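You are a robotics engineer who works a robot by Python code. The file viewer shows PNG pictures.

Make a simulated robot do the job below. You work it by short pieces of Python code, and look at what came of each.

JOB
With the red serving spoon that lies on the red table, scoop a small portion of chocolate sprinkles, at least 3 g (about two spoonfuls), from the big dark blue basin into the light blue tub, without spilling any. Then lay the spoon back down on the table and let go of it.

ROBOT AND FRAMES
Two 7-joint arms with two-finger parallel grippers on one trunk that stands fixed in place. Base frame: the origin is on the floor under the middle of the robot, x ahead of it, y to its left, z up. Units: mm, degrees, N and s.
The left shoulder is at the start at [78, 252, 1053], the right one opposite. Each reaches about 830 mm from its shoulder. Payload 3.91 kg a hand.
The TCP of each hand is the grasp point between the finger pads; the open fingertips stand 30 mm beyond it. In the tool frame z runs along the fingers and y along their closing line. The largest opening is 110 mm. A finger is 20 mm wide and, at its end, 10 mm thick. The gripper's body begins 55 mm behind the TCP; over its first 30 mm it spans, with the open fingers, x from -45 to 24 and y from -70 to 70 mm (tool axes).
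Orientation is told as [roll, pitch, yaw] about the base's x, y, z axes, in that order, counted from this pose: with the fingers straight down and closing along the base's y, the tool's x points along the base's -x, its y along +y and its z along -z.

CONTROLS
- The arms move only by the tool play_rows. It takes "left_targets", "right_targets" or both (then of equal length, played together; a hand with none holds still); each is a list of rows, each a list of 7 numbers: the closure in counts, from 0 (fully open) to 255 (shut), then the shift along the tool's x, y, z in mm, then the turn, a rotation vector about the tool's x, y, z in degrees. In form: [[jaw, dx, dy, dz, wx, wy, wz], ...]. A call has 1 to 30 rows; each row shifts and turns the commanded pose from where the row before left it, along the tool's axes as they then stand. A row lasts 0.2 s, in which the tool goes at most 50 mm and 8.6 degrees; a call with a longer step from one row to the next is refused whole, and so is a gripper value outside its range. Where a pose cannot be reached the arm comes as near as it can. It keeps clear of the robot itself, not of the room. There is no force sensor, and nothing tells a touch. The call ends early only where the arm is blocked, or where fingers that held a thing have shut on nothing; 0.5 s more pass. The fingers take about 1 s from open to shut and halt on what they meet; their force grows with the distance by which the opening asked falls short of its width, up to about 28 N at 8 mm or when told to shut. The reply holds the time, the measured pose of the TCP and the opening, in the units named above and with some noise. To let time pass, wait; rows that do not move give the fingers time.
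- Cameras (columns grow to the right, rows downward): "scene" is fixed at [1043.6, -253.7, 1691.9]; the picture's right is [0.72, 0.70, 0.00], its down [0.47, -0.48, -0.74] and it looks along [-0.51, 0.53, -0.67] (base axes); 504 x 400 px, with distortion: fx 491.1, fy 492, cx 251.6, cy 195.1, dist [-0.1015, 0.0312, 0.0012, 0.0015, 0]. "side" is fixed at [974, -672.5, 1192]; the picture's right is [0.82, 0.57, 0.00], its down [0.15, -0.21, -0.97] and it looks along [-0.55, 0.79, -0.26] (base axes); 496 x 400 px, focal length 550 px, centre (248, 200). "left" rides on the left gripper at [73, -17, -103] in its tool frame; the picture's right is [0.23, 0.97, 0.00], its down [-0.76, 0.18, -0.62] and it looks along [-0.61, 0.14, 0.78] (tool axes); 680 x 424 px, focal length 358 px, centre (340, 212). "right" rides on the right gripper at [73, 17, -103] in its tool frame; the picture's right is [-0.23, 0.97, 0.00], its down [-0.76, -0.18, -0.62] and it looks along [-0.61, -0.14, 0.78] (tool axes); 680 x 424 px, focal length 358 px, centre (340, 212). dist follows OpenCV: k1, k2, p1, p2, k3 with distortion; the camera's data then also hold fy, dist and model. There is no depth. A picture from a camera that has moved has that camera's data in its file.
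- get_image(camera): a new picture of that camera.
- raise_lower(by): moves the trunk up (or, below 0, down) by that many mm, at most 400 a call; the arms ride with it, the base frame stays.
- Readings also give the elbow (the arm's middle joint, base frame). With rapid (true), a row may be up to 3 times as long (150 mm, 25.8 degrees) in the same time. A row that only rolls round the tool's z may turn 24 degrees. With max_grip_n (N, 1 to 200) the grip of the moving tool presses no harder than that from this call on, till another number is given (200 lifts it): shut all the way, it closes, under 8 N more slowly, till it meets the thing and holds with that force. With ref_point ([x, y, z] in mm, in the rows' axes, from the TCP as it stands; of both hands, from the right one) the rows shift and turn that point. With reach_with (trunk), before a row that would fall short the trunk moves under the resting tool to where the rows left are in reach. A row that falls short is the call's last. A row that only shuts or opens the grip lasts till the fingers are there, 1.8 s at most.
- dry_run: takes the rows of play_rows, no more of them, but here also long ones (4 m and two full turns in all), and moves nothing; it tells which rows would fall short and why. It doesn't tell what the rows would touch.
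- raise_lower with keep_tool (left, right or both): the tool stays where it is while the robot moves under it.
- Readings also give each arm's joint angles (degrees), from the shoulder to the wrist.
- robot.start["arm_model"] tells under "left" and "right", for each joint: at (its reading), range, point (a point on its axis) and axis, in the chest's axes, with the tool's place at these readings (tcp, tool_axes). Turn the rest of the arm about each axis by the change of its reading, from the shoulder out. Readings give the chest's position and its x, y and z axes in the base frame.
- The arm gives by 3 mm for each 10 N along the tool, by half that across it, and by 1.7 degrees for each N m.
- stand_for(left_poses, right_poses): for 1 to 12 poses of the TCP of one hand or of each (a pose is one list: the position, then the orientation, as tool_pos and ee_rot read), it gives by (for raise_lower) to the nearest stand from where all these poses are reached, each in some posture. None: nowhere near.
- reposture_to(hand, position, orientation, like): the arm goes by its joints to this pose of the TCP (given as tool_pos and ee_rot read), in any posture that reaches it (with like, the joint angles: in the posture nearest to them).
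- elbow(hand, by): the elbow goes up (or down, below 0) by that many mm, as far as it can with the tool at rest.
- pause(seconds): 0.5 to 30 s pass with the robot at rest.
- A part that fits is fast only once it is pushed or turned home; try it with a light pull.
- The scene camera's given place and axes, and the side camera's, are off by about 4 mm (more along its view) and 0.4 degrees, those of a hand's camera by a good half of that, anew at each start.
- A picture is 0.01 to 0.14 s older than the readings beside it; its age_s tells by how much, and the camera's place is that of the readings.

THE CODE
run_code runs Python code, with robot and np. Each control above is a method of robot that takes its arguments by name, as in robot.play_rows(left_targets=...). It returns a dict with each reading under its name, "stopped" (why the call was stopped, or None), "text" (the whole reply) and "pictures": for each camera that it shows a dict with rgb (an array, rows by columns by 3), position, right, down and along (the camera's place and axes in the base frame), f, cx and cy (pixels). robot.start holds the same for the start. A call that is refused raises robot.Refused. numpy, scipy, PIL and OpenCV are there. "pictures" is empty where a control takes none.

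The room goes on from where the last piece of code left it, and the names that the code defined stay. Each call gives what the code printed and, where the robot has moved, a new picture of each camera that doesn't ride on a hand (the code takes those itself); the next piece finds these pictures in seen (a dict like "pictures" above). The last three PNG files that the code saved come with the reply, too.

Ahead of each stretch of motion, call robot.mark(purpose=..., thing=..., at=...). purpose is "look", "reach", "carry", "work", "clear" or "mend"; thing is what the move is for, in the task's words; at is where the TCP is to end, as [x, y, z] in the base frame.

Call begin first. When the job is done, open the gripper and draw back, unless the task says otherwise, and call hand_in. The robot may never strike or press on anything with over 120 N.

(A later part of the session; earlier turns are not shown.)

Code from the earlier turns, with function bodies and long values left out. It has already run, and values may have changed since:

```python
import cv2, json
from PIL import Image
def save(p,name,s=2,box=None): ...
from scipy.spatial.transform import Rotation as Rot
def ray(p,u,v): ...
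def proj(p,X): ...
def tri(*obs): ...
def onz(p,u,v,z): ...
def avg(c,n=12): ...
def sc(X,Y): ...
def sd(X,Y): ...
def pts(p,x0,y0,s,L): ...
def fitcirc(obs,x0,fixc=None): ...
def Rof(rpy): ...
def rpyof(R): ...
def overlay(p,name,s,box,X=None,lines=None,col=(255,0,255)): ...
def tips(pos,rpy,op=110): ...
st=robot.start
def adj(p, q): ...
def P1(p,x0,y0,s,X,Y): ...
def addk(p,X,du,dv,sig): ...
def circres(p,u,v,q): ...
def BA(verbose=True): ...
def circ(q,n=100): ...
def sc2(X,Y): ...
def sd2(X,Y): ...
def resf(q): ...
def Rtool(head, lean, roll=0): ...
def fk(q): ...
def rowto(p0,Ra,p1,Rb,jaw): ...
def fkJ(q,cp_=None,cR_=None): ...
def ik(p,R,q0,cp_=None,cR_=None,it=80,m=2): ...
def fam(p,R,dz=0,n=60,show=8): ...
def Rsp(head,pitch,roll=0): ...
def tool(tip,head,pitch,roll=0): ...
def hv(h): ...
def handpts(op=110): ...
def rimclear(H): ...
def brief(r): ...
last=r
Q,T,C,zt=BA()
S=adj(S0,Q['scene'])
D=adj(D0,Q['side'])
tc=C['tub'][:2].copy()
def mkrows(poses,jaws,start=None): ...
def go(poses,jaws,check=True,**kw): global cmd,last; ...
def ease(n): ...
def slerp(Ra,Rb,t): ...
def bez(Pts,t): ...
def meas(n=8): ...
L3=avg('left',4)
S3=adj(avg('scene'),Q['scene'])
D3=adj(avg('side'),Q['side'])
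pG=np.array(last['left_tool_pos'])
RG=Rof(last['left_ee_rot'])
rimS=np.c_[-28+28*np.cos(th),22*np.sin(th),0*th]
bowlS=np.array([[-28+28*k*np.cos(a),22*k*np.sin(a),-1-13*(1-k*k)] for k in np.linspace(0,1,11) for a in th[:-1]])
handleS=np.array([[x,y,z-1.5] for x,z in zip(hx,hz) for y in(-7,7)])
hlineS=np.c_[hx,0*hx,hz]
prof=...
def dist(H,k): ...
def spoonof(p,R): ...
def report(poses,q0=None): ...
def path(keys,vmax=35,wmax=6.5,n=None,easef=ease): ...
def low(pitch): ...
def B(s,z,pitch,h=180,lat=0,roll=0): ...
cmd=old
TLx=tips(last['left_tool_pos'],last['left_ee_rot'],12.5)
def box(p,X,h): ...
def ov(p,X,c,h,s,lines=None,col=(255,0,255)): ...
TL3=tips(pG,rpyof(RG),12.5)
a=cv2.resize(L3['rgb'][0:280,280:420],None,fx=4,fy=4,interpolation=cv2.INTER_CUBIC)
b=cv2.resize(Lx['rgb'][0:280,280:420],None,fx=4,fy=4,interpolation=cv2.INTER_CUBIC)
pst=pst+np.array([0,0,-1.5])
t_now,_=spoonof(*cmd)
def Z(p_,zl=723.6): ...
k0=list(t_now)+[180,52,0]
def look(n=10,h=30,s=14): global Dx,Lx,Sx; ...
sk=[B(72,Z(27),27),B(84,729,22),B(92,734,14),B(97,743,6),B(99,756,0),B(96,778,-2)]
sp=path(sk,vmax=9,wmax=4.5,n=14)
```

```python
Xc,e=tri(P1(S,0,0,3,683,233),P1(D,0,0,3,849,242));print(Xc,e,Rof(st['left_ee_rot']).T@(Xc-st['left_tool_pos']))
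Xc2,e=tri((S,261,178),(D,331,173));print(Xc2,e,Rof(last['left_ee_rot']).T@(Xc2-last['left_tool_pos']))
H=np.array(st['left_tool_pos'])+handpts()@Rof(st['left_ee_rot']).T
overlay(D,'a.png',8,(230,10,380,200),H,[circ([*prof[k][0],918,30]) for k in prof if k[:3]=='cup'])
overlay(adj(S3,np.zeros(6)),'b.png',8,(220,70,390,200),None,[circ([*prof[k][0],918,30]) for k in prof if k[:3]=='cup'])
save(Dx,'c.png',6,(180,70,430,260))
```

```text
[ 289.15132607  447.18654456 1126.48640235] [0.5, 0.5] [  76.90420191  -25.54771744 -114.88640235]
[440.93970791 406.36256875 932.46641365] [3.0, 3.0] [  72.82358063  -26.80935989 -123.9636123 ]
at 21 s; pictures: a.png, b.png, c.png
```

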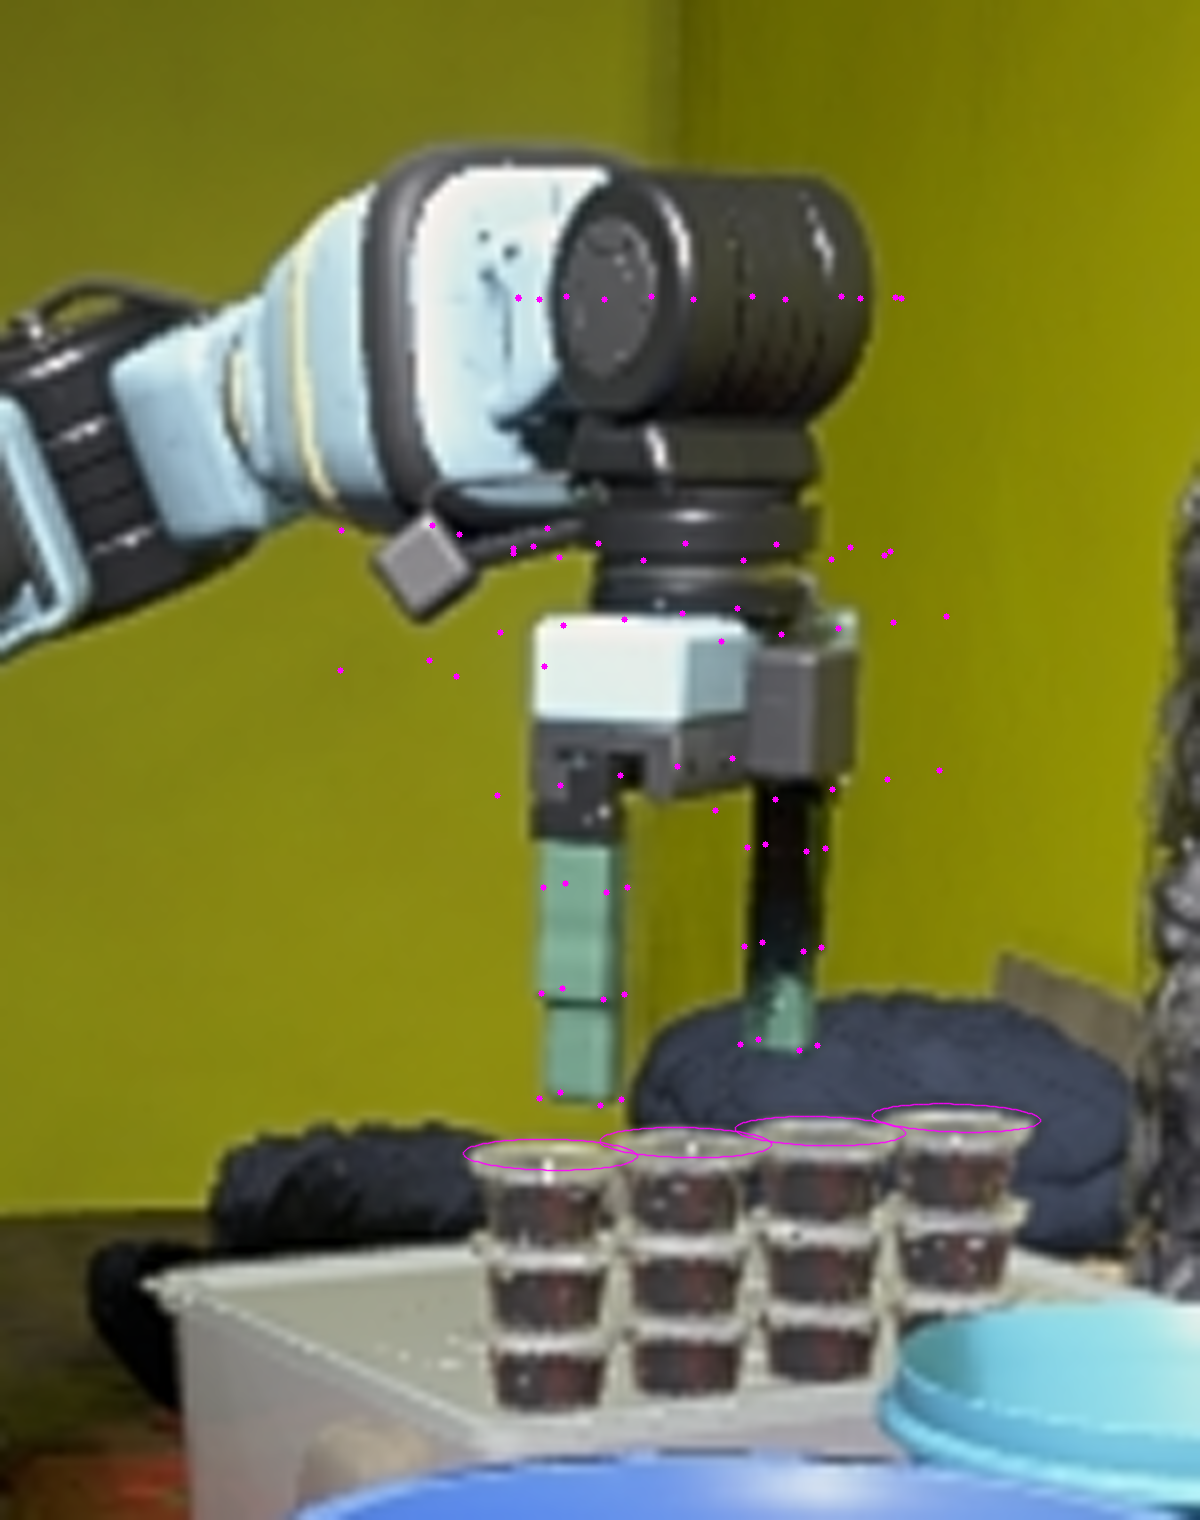

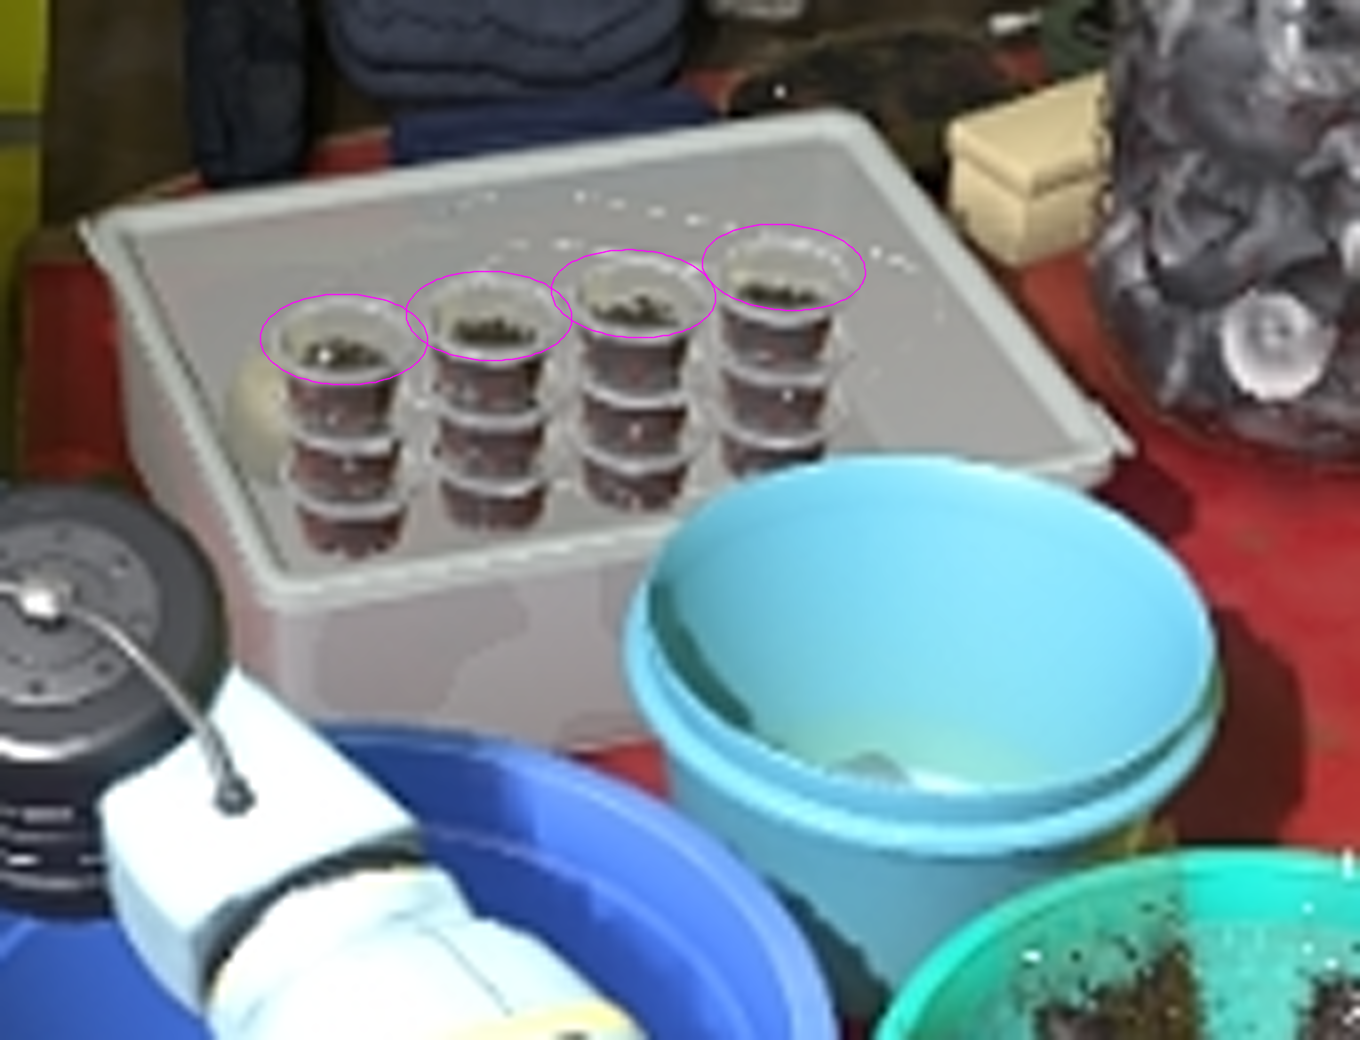

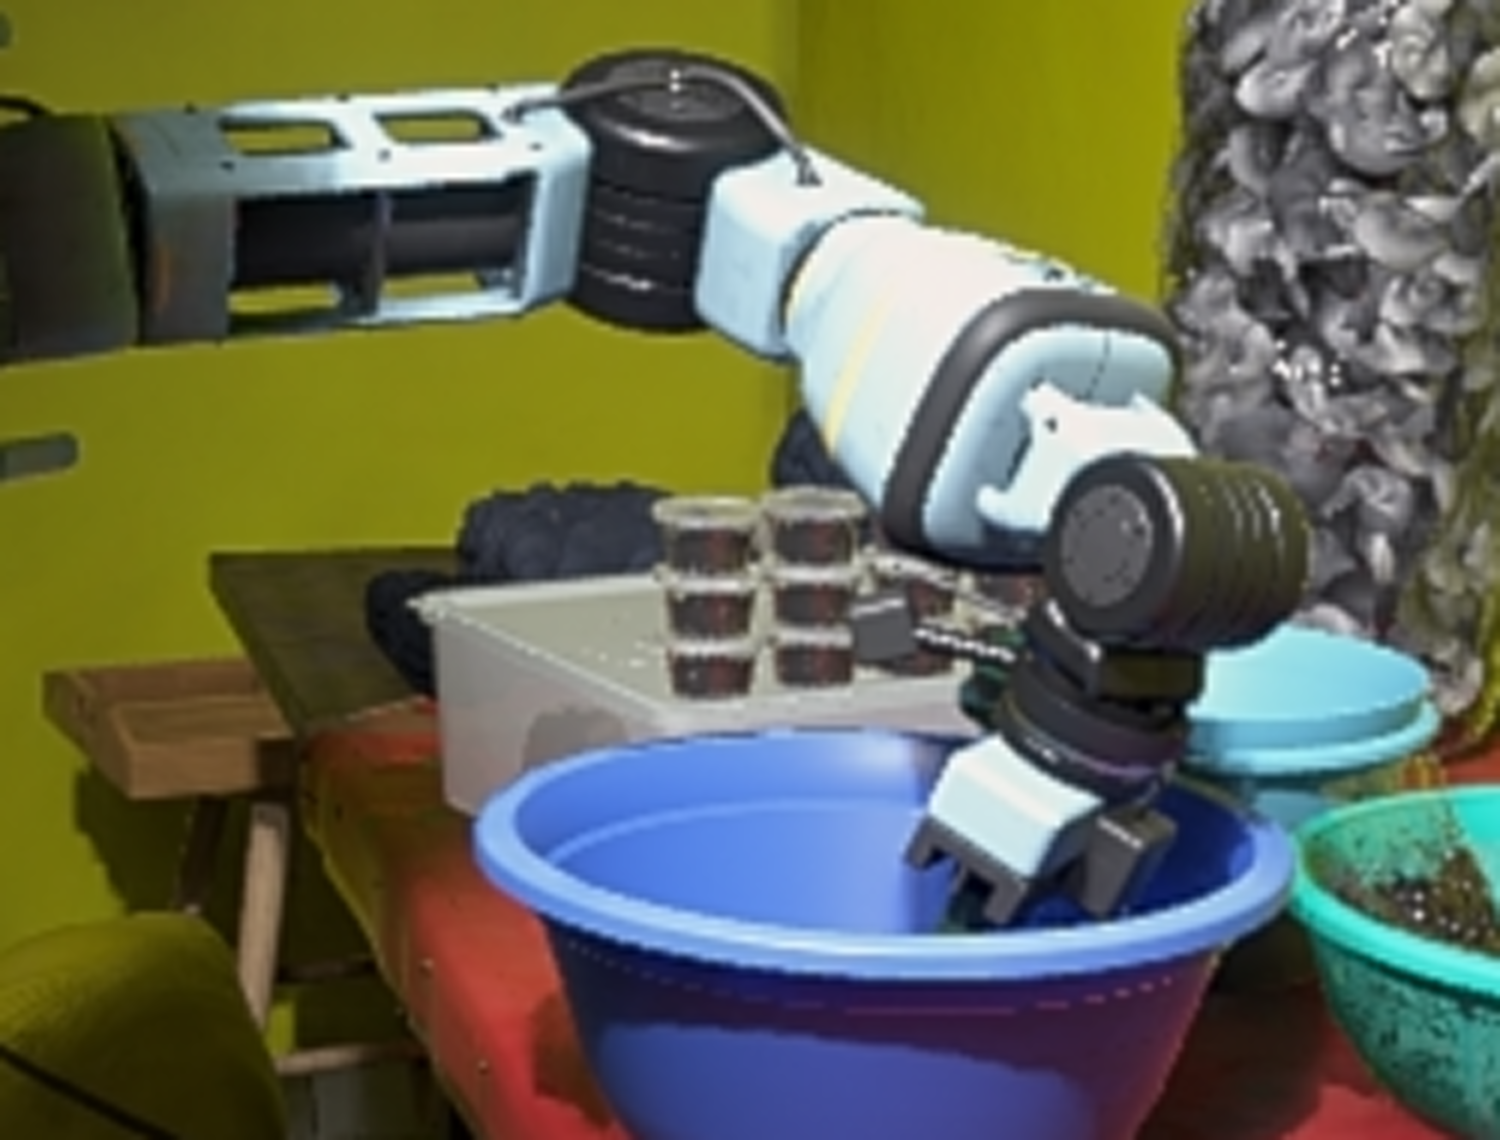

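```python
def K(x,y,z,h,p_,ro=0): return list(np.array([x,y,z])+Rsp(h,p_,ro)@[28,0,0])+[h,p_,ro]
def armclear(poses,q0):
    q=np.array(q0,float);out=[]
    for p,R in poses:
        q,e,Ps=ik(p,R,q);H=np.array([Ps[3]+(Ps[5]-Ps[3])*t for t in np.linspace(0,1,10)])
        d={k:dist(H,k)-70 for k in prof};k=min(d,key=d.get);out.append((k,round(d[k])))
    print(out);return q
cmd[0]=np.array(last['left_tool_pos'])
k0=list(spoonof(*cmd)[0])+[180,-2,0]
HT=122
ck=[k0,K(354,437,822,178,-3),K(372,478,874,162,-3),K(412,550,890,143,-3),K(427,630,892,131,-3),K(tc[0]+2,tc[1]-4,892,HT,-3)]
cpz=path(ck,vmax=24,wmax=5,n=28);report(cpz);q1=armclear(cpz,last['left_joint angles'])
print(robot.dry_run(left_targets=mkrows(cpz,255))['text'])
dk=[ck[-1],K(tc[0]+2,tc[1]-3,862,HT,18,-4),K(tc[0]+4,tc[1]-3,843,HT,38,-25),K(tc[0]+8,tc[1]-2,846,HT+2,48,-55),K(tc[0]+10,tc[1]-2,852,HT+4,50,-85)]
dp=path(dk,vmax=30,wmax=7)
old=cmd;cmd=list(cpz[-1]);report(dp,q1);armclear(dp,q1);cmd=old
print(len(dp),robot.dry_run(left_targets=mkrows(cpz[3::4]+dp[1::2]+dp[-1:],255))['text'])
```

```text
61 -120   89  106  -93   24] 0 elb 1075
[325. 434. 800.] [179.  -3.   0.] | basin 27.9 z784 | basin 33.5 z777 | basin 16.7 z780 | step 9 0.4 [ 135   61 -119   89  107  -94   24] 0 elb 1078
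[326. 436. 811.] [179.  -3.   0.] | basin 31.8 z795 | basin 36.8 z788 | basin 19.9 z791 | step 11 0.6 [ 136   61 -119   90  107  -96   23] 0 elb 1081
[326. 438. 823.] [178.  -3.   0.] | basin 35.9 z808 | basin 40.5 z800 | basin 27.7 z803 | step 12 0.9 [ 138   61 -119   90  107  -97   23] 0 elb 1086
[328. 443. 836.] [176.  -3.   0.] | basin 40.9 z821 | basin 43.5 z813 | basin 38.1 z816 | step 13 1.8 [ 139   61 -118   90  107  -99   22] 0 elb 1090
[331. 451. 848.] [173.  -3.   0.] | basin 46.3 z833 | basin 44.8 z825 | basin 48.6 z828 | step 13 2.9 [ 140   61 -118   90  107 -101   19] 0 elb 1095
[335. 461. 859.] [170.  -3.   0.] | basin 50.5 z843 | basin 45.4 z835 | basin 58.2 z839 | step 11 3.4 [ 141   61 -118   90  106 -103   16] 0 elb 1099
[339. 472. 868.] [166.  -3.   0.] | basin 53.6 z852 | basin 45.5 z844 | basin 66.7 z847 | step 10 3.6 [ 142   60 -118   89  105 -104   12] 0 elb 1102
[344. 484. 875.] [163.  -3.   0.] | basin 55.4 z859 | basin 45.1 z851 | basin 73.6 z854 | step 9 3.7 [ 143   60 -118   89  104 -105    9] 0 elb 1105
[351. 498. 879.] [159.  -3.   0.] | basin 55.3 z864 | basin 43.2 z856 | basin 74.6 z859 | step 8 3.8 [ 143   59 -118   88  103 -106    4] 0 elb 1107
[361. 513. 884.] [155.  -3.   0.] | basin 53.8 z868 | basin 40.0 z860 | basin 67.2 z863 | step 10 3.9 [ 144   59 -118   87  101 -106    0] 0 elb 1109
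[371. 529. 887.] [151.  -3.   0.] | basin 50.0 z872 | basin 36.9 z864 | basin 58.9 z867 | step 10 3.9 [ 144   59 -118   86   99 -106   -5] 0 elb 1110
[380. 545. 890.] [147.  -3.   0.] | basin 44.5 z874 | basin 34.4 z866 | basin 51.0 z869 | step 11 3.7 [ 144   58 -118   85   98 -106  -10] 0 elb 1111
[388. 563. 891.] [144.  -3.   0.] | basin 38.6 z876 | basin 32.8 z868 | basin 43.8 z871 | step 11 3.5 [ 144   59 -118   84   96 -106  -15] 0 elb 1111
[394. 581. 892.] [141.  -3.   0.] | basin 34.4 z877 | basin 31.5 z868 | basin 37.5 z872 | step 12 3.2 [ 145   59 -118   83   94 -106  -20] 0 elb 1111
[399. 599. 893.] [138.  -3.   0.] | basin 34.2 z877 | basin 30.1 z869 | basin 32.6 z872 | step 13 2.8 [ 145   60 -119   83   92 -105  -24] 0 elb 1111
[403. 617. 893.] [135.  -3.   0.] | tub 30.9 z878 | basin 28.6 z870 | basin 30.1 z873 | step 14 2.5 [ 145   61 -119   82   90 -105  -28] 0 elb 1110
[406. 634. 893.] [133.  -3.   0.] | tub 25.7 z878 | basin 27.3 z870 | basin 30.2 z873 | step 14 2.3 [ 146   62 -119   81   89 -104  -32] 0 elb 1109
[409. 651. 893.] [131.  -3.   0.] | tub 25.2 z878 | basin 26.9 z870 | basin 30.3 z873 | step 14 2.0 [ 146   63 -120   80   87 -104  -36] 0 elb 1108
[411. 667. 893.] [129.  -3.   0.] | tub 28.7 z878 | basin 26.9 z870 | basin 30.3 z873 | step 13 1.8 [ 146   64 -120   79   86 -103  -39] 0 elb 1107
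[413. 682. 893.] [128.  -3.   0.] | tub 35.1 z878 | basin 26.9 z870 | basin 30.3 z873 | step 13 1.6 [ 146   64 -120   78   85 -102  -43] 0 elb 1106
[415. 696. 893.] [126.  -3.   0.] | tub 42.6 z878 | basin 26.9 z870 | basin 30.4 z873 | step 12 1.4 [ 147   65 -121   77   84 -101  -46] 0 elb 1105
[416. 709. 893.] [125.  -3.   0.] | tub 50.3 z878 | basin 26.9 z870 | tub 31.0 z873 | step 11 1.2 [ 147   66 -121   76   83 -101  -48] 0 elb 1104
[417. 720. 893.] [124.  -3.   0.] | tub 58.1 z878 | basin 27.7 z870 | tub 28.9 z873 | step 10 1.0 [ 147   66 -121   75   82 -100  -51] 0 elb 1103
[418. 729. 893.] [123.  -3.  -0.] | tub 65.4 z878 | basin 29.8 z870 | tub 24.6 z873 | step 9 0.8 [ 147   66 -121   74   82  -99  -53] 0 elb 1103
[419. 737. 893.] [122.  -3.   0.] | tub 71.4 z878 | tub 29.8 z870 | tub 21.7 z873 | step 7 0.6 [ 147   67 -121   73   81  -99  -55] 0 elb 1102
[419. 743. 893.] [122.  -3.   0.] | tub 76.0 z878 | tub 28.1 z870 | tub 20.5 z873 | step 6 0.5 [ 147   67 -121   73   81  -99  -56] 0 elb 1102
[('basin', 58), ('basin', 65), ('basin', 74), ('basin', 84), ('basin', 95), ('basin', 108), ('basin', 120), ('cup1', 128), ('cup1', 132), ('cup1', 135), ('cup1', 137), ('cup1', 140), ('cup1', 142), ('cup1', 143), ('cup1', 143), ('cup1', 141), ('cup1', 139), ('cup1', 137), ('cup1', 135), ('cup1', 133), ('cup1', 131), ('cup1', 129), ('cup1', 127), ('cup1', 126), ('cup1', 124), ('cup1', 123), ('cup1', 122), ('cup1', 121)]
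every row is in reach
[419. 743. 889.] [122.  -1.  -0.] | tub 74.8 z875 | tub 28.8 z872 | tub 21.0 z874 | step 1 2.2 [ 147   68 -121   73   82  -98  -57] 0 elb 1101
[419. 743. 883.] [122.   2.  -0.] | tub 73.4 z870 | tub 29.7 z875 | tub 21.7 z874 | step 1 3.0 [ 148   69 -120   73   83  -97  -57] 0 elb 1099
[419. 743. 876.] [122.   6.  -1.] | tub 72.0 z864 | tub 30.8 z879 | tub 22.7 z875 | step 2 3.7 [ 148   71 -119   73   85  -96  -58] 0 elb 1097
[419. 743. 868.] [122.  10.  -2.] | tub 70.9 z858 | tub 31.5 z875 | tub 23.8 z876 | step 3 4.3 [ 148   73 -118   73   87  -94  -59] 0 elb 1094
[420. 743. 859.] [122.  15.  -3.] | tub 70.4 z851 | tub 32.6 z871 | tub 25.2 z878 | step 4 4.8 [ 149   75 -117   73   89  -92  -60] 0 elb 1090
[420. 743. 851.] [122.  20.  -5.] | tub 70.6 z845 | tub 34.7 z868 | tub 27.3 z880 | step 5 5.3 [ 150   78 -115   74   91  -90  -61] 0 elb 1085
[421. 743. 843.] [122.  24.  -8.] | tub 70.5 z839 | tub 36.6 z864 | tub 29.1 z881 | step 5 5.7 [ 150   81 -114   76   92  -87  -61] 0 elb 1078
[422. 742. 836.] [122.  29. -12.] | tub 70.1 z833 | tub 38.2 z861 | tub 30.5 z881 | step 5 6.1 [ 151   85 -113   79   92  -83  -60] 0 elb 1069
[423. 741. 830.] [122.  33. -17.] | tub 69.5 z828 | tub 40.1 z858 | tub 32.1 z881 | step 4 6.3 [ 152   89 -112   82   92  -79  -57] 0 elb 1059
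[424. 740. 826.] [122.  36. -22.] | tub 69.0 z824 | tub 43.0 z857 | tub 34.8 z882 | step 4 6.5 [ 153   93 -111   86   90  -74  -54] 0 elb 1049
[425. 739. 826.] [122.  40. -28.] | tub 69.0 z823 | tub 47.8 z858 | tub 38.9 z886 | step 5 6.6 [ 153   97 -111   90   88  -70  -50] 0 elb 1039
[426. 739. 825.] [122.  42. -34.] | tub 69.1 z823 | tub 51.5 z860 | tub 42.2 z889 | step 4 6.7 [ 154  100 -111   93   84  -65  -45] 0 elb 1029
[427. 738. 825.] [123.  44. -40.] | tub 68.9 z822 | tub 54.3 z861 | tub 45.0 z891 | step 3 6.6 [ 154  102 -111   97   80  -61  -38] 0 elb 1021
[428. 738. 825.] [123.  46. -46.] | tub 68.5 z822 | tub 56.4 z862 | cup2 40.9 z894 | step 2 6.5 [ 153  105 -111  101   73  -57  -30] 0 elb 1014
[429. 737. 825.] [124.  48. -52.] | tub 68.0 z822 | tub 57.9 z863 | cup2 38.8 z895 | step 1 6.3 [ 153  106 -112  105   66  -54  -21] 0 elb 1010
[430. 737. 825.] [124.  48. -57.] | tub 67.3 z822 | tub 58.5 z863 | cup2 44.3 z896 | step 0 6.1 [ 153  107 -113  108   56  -52  -10] 0 elb 1006
[430. 737. 826.] [125.  49. -63.] | tub 66.7 z822 | tub 59.1 z864 | cup2 41.8 z897 | step 1 5.7 [ 153  108 -115  111   47  -52    0] 0 elb 1003
[431. 737. 826.] [125.  49. -68.] | tub 66.2 z822 | tub 59.7 z865 | cup2 41.9 z890 | step 1 5.3 [ 154  108 -118  113   38  -53    9] 0 elb 1001
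[431. 737. 827.] [125.  50. -73.] | tub 65.9 z823 | tub 60.3 z866 | cup2 46.2 z884 | step 1 4.9 [ 155  107 -120  114   31  -55   17] 0 elb 1000
[431. 736. 828.] [125.  50. -77.] | tub 65.6 z824 | tub 60.9 z867 | tub 45.6 z879 | step 1 4.3 [ 156  107 -123  115   24  -57   24] 0 elb 1000
[431. 736. 829.] [126.  50. -80.] | tub 65.4 z825 | tub 61.4 z868 | basin 42.9 z875 | step 1 3.7 [ 156  106 -125  116   19  -60   30] 0 elb 1001
[431. 736. 830.] [126.  50. -83.] | tub 65.2 z826 | tub 61.8 z869 | basin 36.9 z871 | step 1 3.0 [ 157  105 -127  117   15  -62   34] 0 elb 1003
[431. 736. 831.] [126.  50. -85.] | tub 65.1 z826 | tub 62.1 z870 | basin 32.6 z869 | step 1 2.2 [ 157  104 -128  117   13  -64   38] 0 elb 1005
[('cup1', 119), ('cup1', 117), ('cup1', 114), ('cup1', 111), ('cup1', 107), ('cup1', 102), ('cup1', 96), ('cup1', 89), ('cup1', 83), ('cup1', 76), ('cup1', 70), ('cup1', 65), ('cup1', 59), ('cup1', 55), ('cup1', 49), ('cup1', 44), ('cup1', 40), ('cup1', 36), ('cup1', 33), ('cup1', 32), ('cup1', 31), ('cup1', 30), ('cup1', 30)]
23 every row is in reach
at 21 s; pictures: scene, side
```

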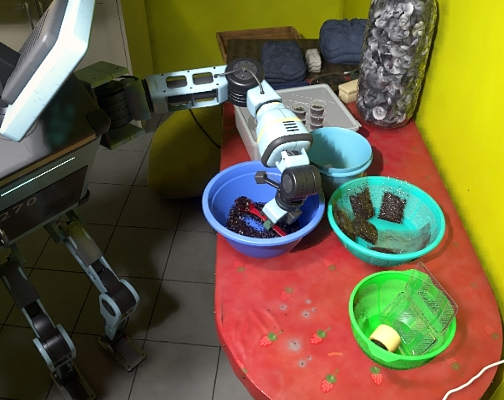

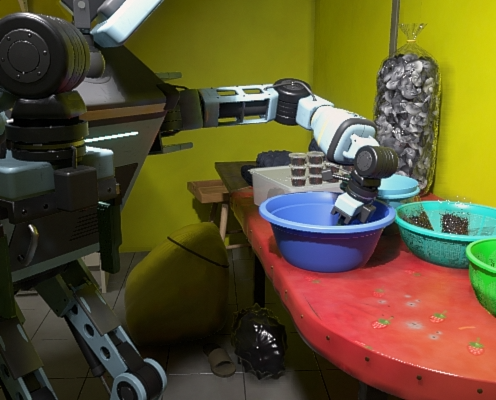

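```python
robot.mark(purpose='carry',thing='spoonful of chocolate sprinkles to the light blue tub',at=[float(a) for a in cpz[-1][0].round()])
Spre=Sx;r=go(cpz,255);look()
```

```text
stopped None t 26.7 pos [488.3, 631.3, 905.9] rot [-0.2, 25.0, -58.2] open 12.5 
 q [146.5, 67.2, -120.4, 73.0, 80.6, -99.1, -55.9] elbow [224.6, 548.6, 1097.7] chest [62.2, -0.6, 1064.2]
 err [-1.  -0.4  1.2] [-0.1   0.15 -0.12]
tip [418.4 743.1 894.7] [121.9  -3.    0.2]
at 27 s; pictures: scene, side, a.png, b.png, c.png
```

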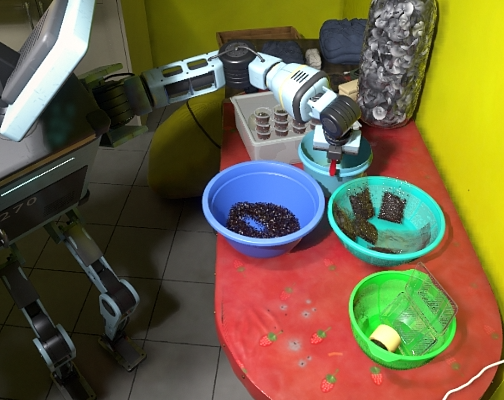

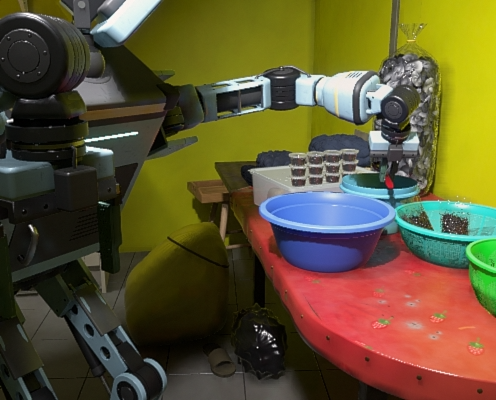

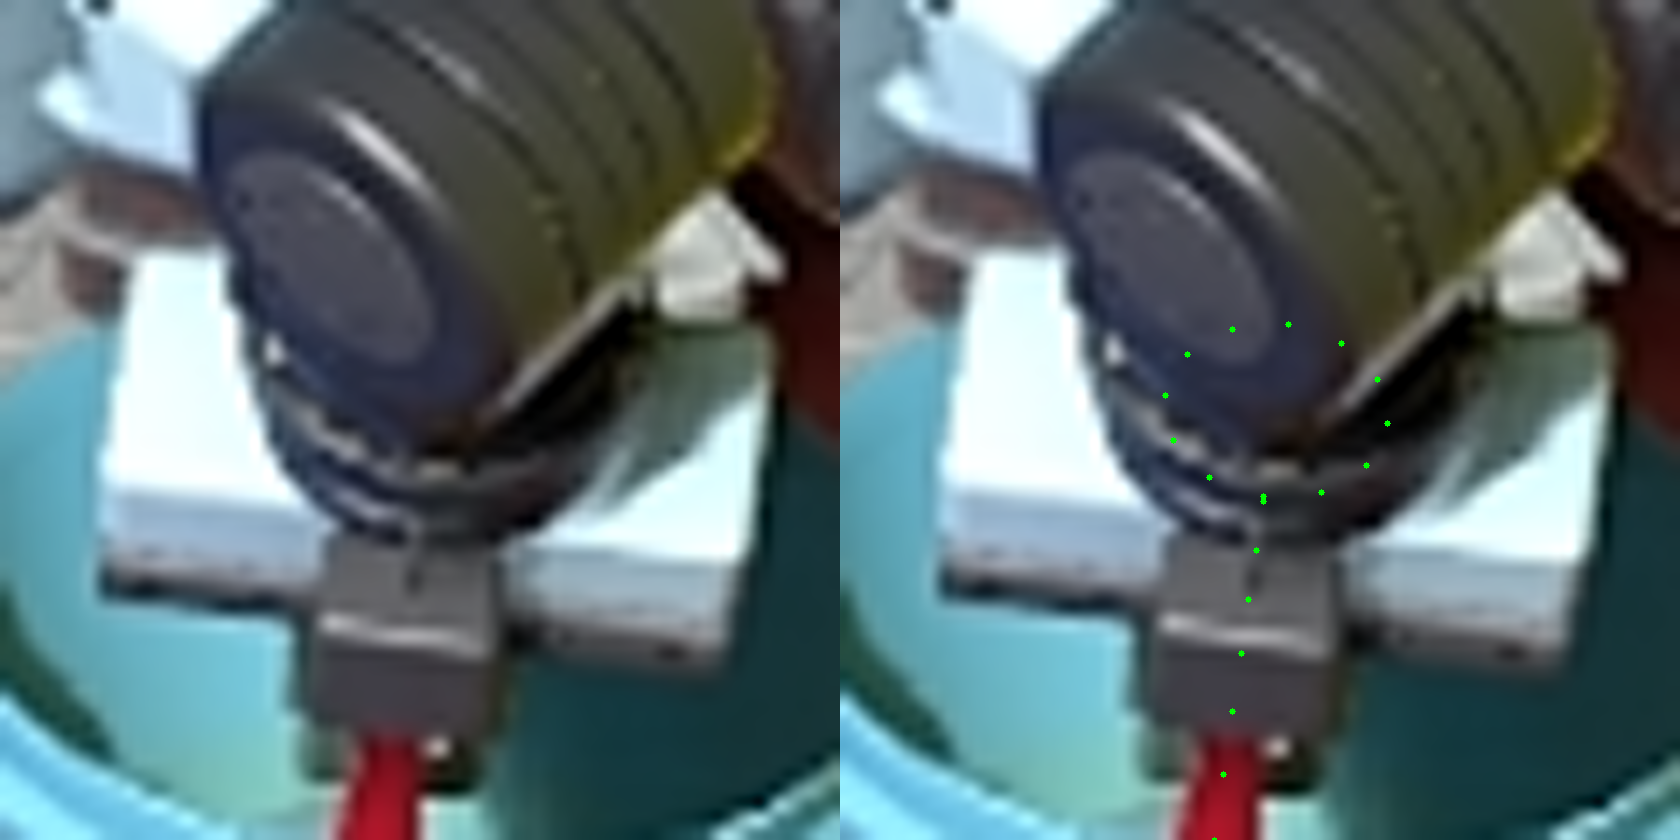

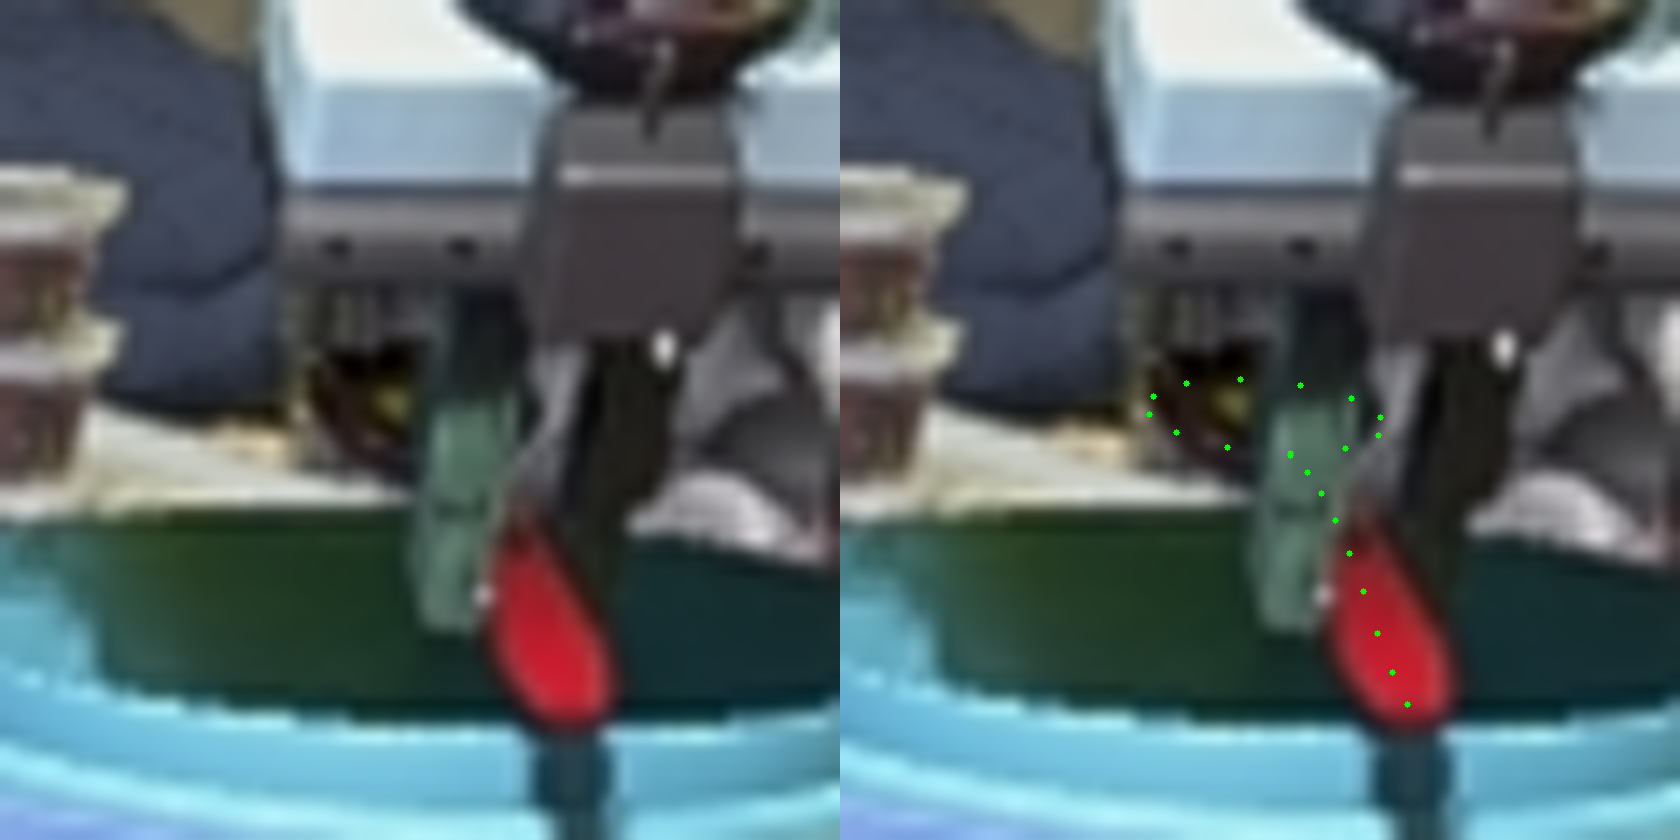

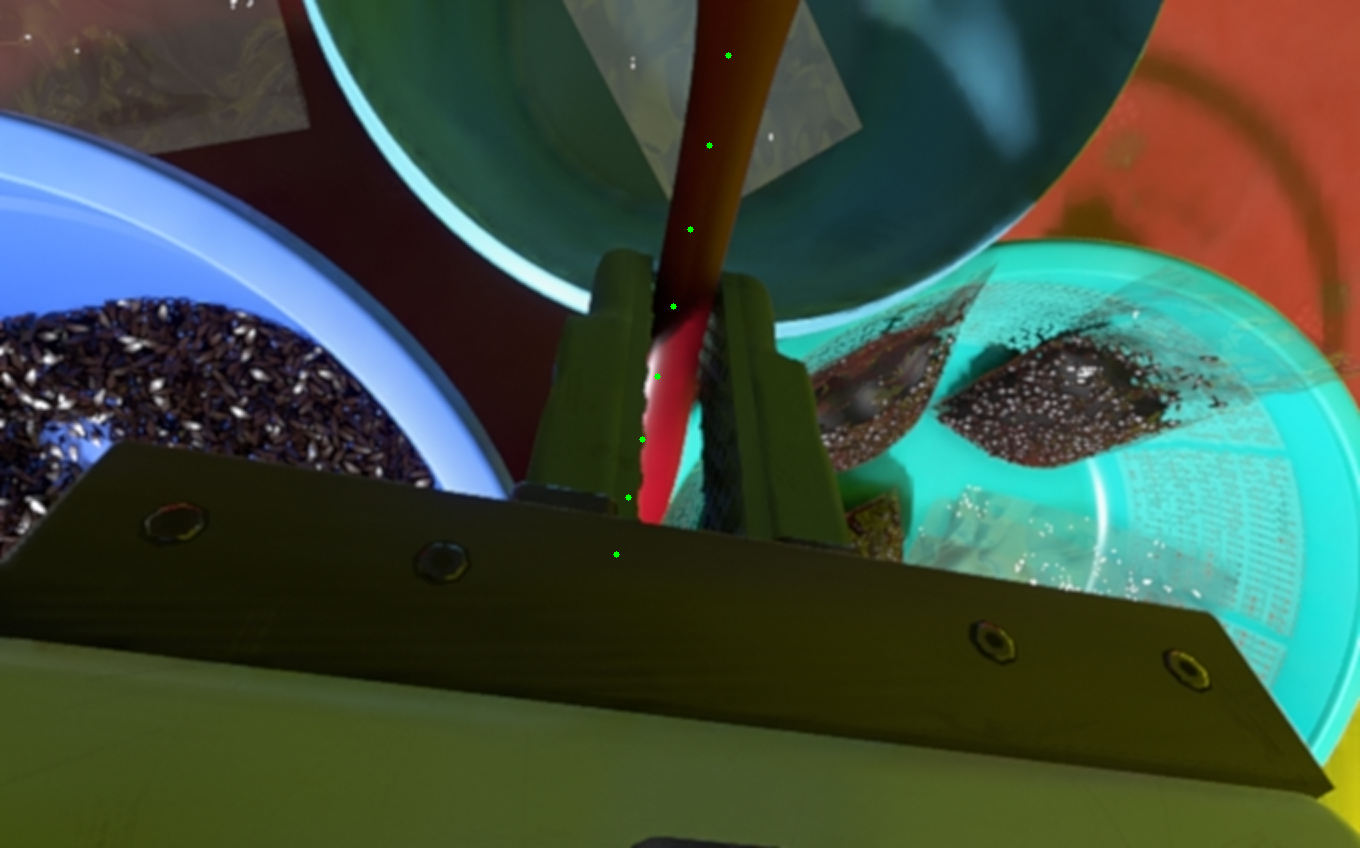

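```python
Ltub0=Lx
def minclear(poses,q0):
    q=np.array(q0,float);res={}
    emax=0
    for p,R in poses:
        t,Rs=spoonof(p,R);q,e,Ps=ik(p,R,q);emax=max(emax,e)
        Ha=np.array([Ps[3]+(Ps[5]-Ps[3])*u for u in np.linspace(0,1,10)])
        for nm,H,off in (('bowl',t+bowlS@Rs.T,0),('handle',t+handleS@Rs.T,0),('hand',p+handpts(12)@R.T,0),('arm',Ha,70)):
            for k in prof:
                kk=(nm,k[:3]);res[kk]=min(res.get(kk,1e9),dist(H,k)-off)
    print(len(poses),{k:round(v) for k,v in res.items() if v<70},q.round(),round(emax,1),'elb',Ps[3].round(),'tilt',round(np.degrees(np.arccos(Rs[2,2]))))
    return q
cmd[0]=np.array(last['left_tool_pos'])
k0=list(spoonof(*cmd)[0])+[HT,-3,0]
for hf,pf,rf in [(126,50,-70),(140,50,-75),(150,52,-75),(160,55,-75),(150,60,-70),(170,55,-80)]:
    dk=[k0,K(tc[0]+2,tc[1]-3,862,HT,18,-5),K(tc[0]+6,tc[1]-1,845,HT+(hf-HT)*.35,38,-28),K(tc[0]+12,tc[1]+4,850,hf,pf,rf)]
    dp=path(dk,vmax=30,wmax=7);print(hf,pf,rf);minclear(dp,last['left_joint angles'])
def gam(p,g=.5): return (255*(p['rgb']/255.)**g).astype(np.uint8)
save(gam(Lx),'a.png',3,(0,0,520,280))
```

```text
126 50 -70
19 {('bowl', 'tub'): 68, ('handle', 'bas'): 37, ('handle', 'tub'): 30, ('handle', 'tea'): 58, ('hand', 'bas'): 53, ('hand', 'tub'): 22, ('hand', 'tea'): 62, ('hand', 'cup'): 42, ('arm', 'cup'): 36} [ 154.  107. -118.  112.   35.  -53.   14.] 0.1 elb [  25.  579. 1004.] tilt 77
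140 50 -75
22 {('bowl', 'tub'): 66, ('handle', 'bas'): 37, ('handle', 'tub'): 30, ('handle', 'tea'): 58, ('hand', 'bas'): 42, ('hand', 'tub'): 22, ('hand', 'tea'): 62, ('hand', 'cup'): 58, ('arm', 'cup'): 47} [ 149.   96. -121.  110.   23.  -69.   39.] 0.3 elb [  76.  586. 1035.] tilt 80
150 52 -75
24 {('bowl', 'tub'): 64, ('handle', 'bas'): 37, ('handle', 'tub'): 30, ('handle', 'tea'): 58, ('hand', 'bas'): 40, ('hand', 'tub'): 22, ('hand', 'tea'): 62, ('hand', 'cup'): 64, ('arm', 'cup'): 54} [ 147.   90. -120.  106.   24.  -77.   48.] 0.2 elb [ 106.  585. 1049.] tilt 81
160 55 -75
25 {('bowl', 'tub'): 64, ('handle', 'bas'): 37, ('handle', 'tub'): 30, ('handle', 'tea'): 58, ('hand', 'bas'): 42, ('hand', 'tub'): 22, ('hand', 'tea'): 62, ('hand', 'cup'): 69, ('arm', 'cup'): 59} [ 145.   85. -120.  101.   26.  -84.   57.] 0.3 elb [ 133.  582. 1060.] tilt 81
150 60 -70
23 {('bowl', 'tub'): 66, ('handle', 'bas'): 37, ('handle', 'tub'): 30, ('handle', 'tea'): 58, ('hand', 'bas'): 52, ('hand', 'tub'): 22, ('hand', 'tea'): 62, ('hand', 'cup'): 59, ('arm', 'cup'): 51} [ 151.   97. -118.  108.   28.  -69.   45.] 0.3 elb [  71.  586. 1033.] tilt 80
170 55 -80
28 {('bowl', 'tub'): 62, ('handle', 'bas'): 37, ('handle', 'tub'): 30, ('handle', 'tea'): 58, ('hand', 'bas'): 35, ('hand', 'tub'): 22, ('hand', 'tea'): 62, ('arm', 'cup'): 64} [ 142.   76. -120.   91.   29.  -93.   66.] 0.2 elb [ 182.  569. 1073.] tilt 84
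at 27 s; pictures: a.png
```

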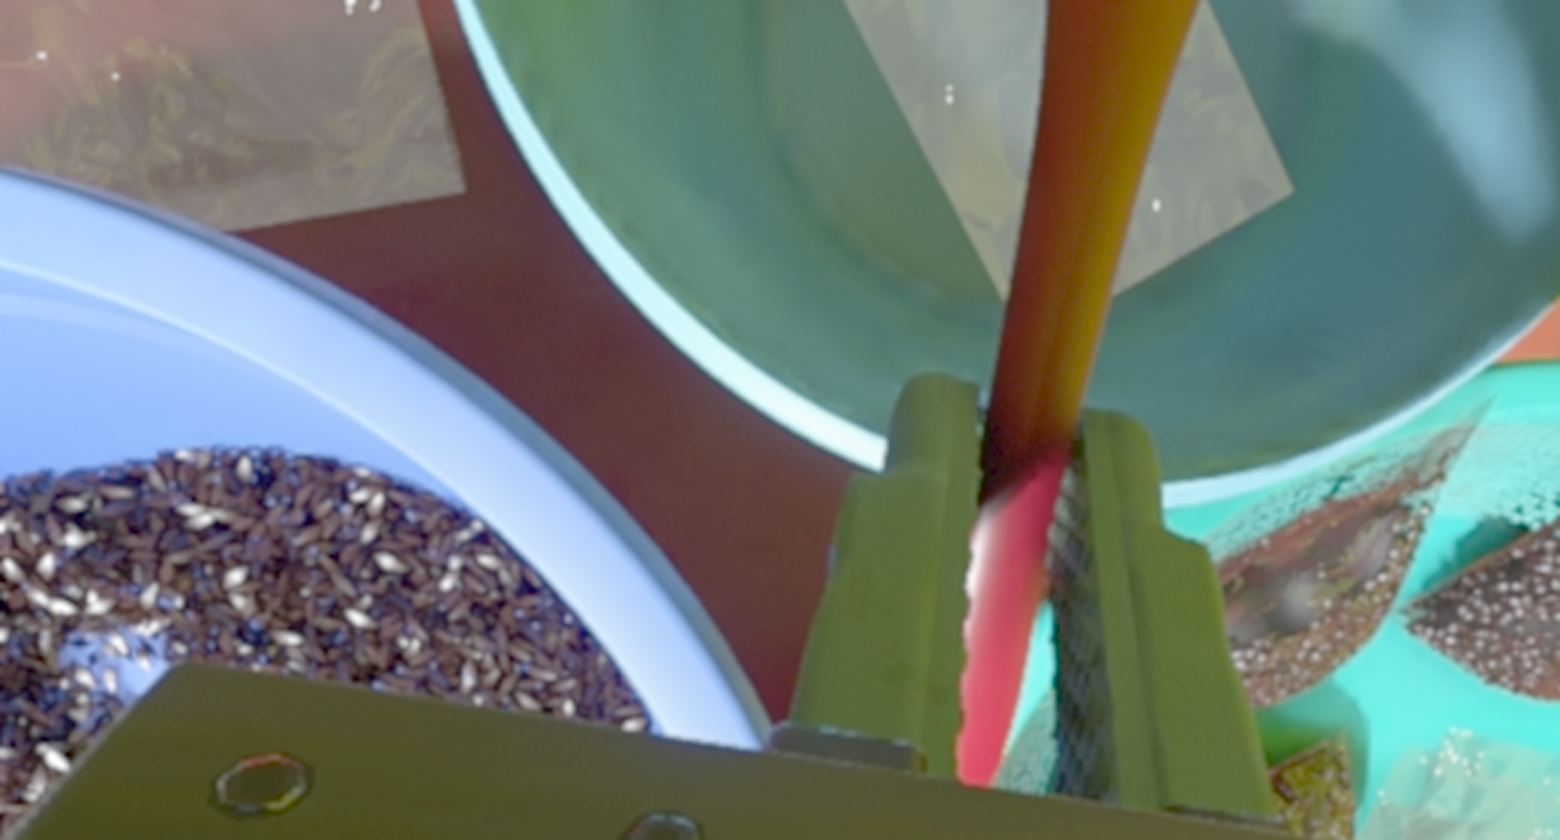

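```python
hf,pf,rf=140,50,-72
dk=[k0,K(tc[0]+2,tc[1]-3,862,HT,18,-5),K(tc[0]+6,tc[1]-1,843,HT+(hf-HT)*.35,38,-28),K(tc[0]+12,tc[1]+4,845,hf,pf,rf)]
dp=path(dk,vmax=30,wmax=7);minclear(dp,last['left_joint angles'])
robot.mark(purpose='work',thing='pour the chocolate sprinkles into the light blue tub',at=[float(a) for a in dp[-1][0].round()])
r=go(dp,255);look()
```

```text
21 {('bowl', 'tub'): 65, ('handle', 'bas'): 37, ('handle', 'tub'): 30, ('handle', 'tea'): 58, ('hand', 'bas'): 43, ('hand', 'tub'): 22, ('hand', 'tea'): 62, ('hand', 'cup'): 56, ('arm', 'cup'): 45} [ 150.   97. -120.  110.   25.  -67.   36.] 0.3 elb [  70.  586. 1032.] tilt 79
stopped None t 31.1 pos [480.4, 674.1, 928.0] rot [52.4, -39.7, -12.5] open 12.6 
 q [146.2, 97.0, -117.3, 109.7, 25.5, -66.5, 36.5] elbow [72.1, 585.1, 1034.7] chest [62.4, -0.7, 1064.3]
 err [ 0.1 -0.8  0.2] [-0.03 -0.21  0.02]
tip [430.6 738.5 823.6] [139.9  50.2 -72.2]
at 31 s; pictures: scene, side, a.png, b.png, c.png
```

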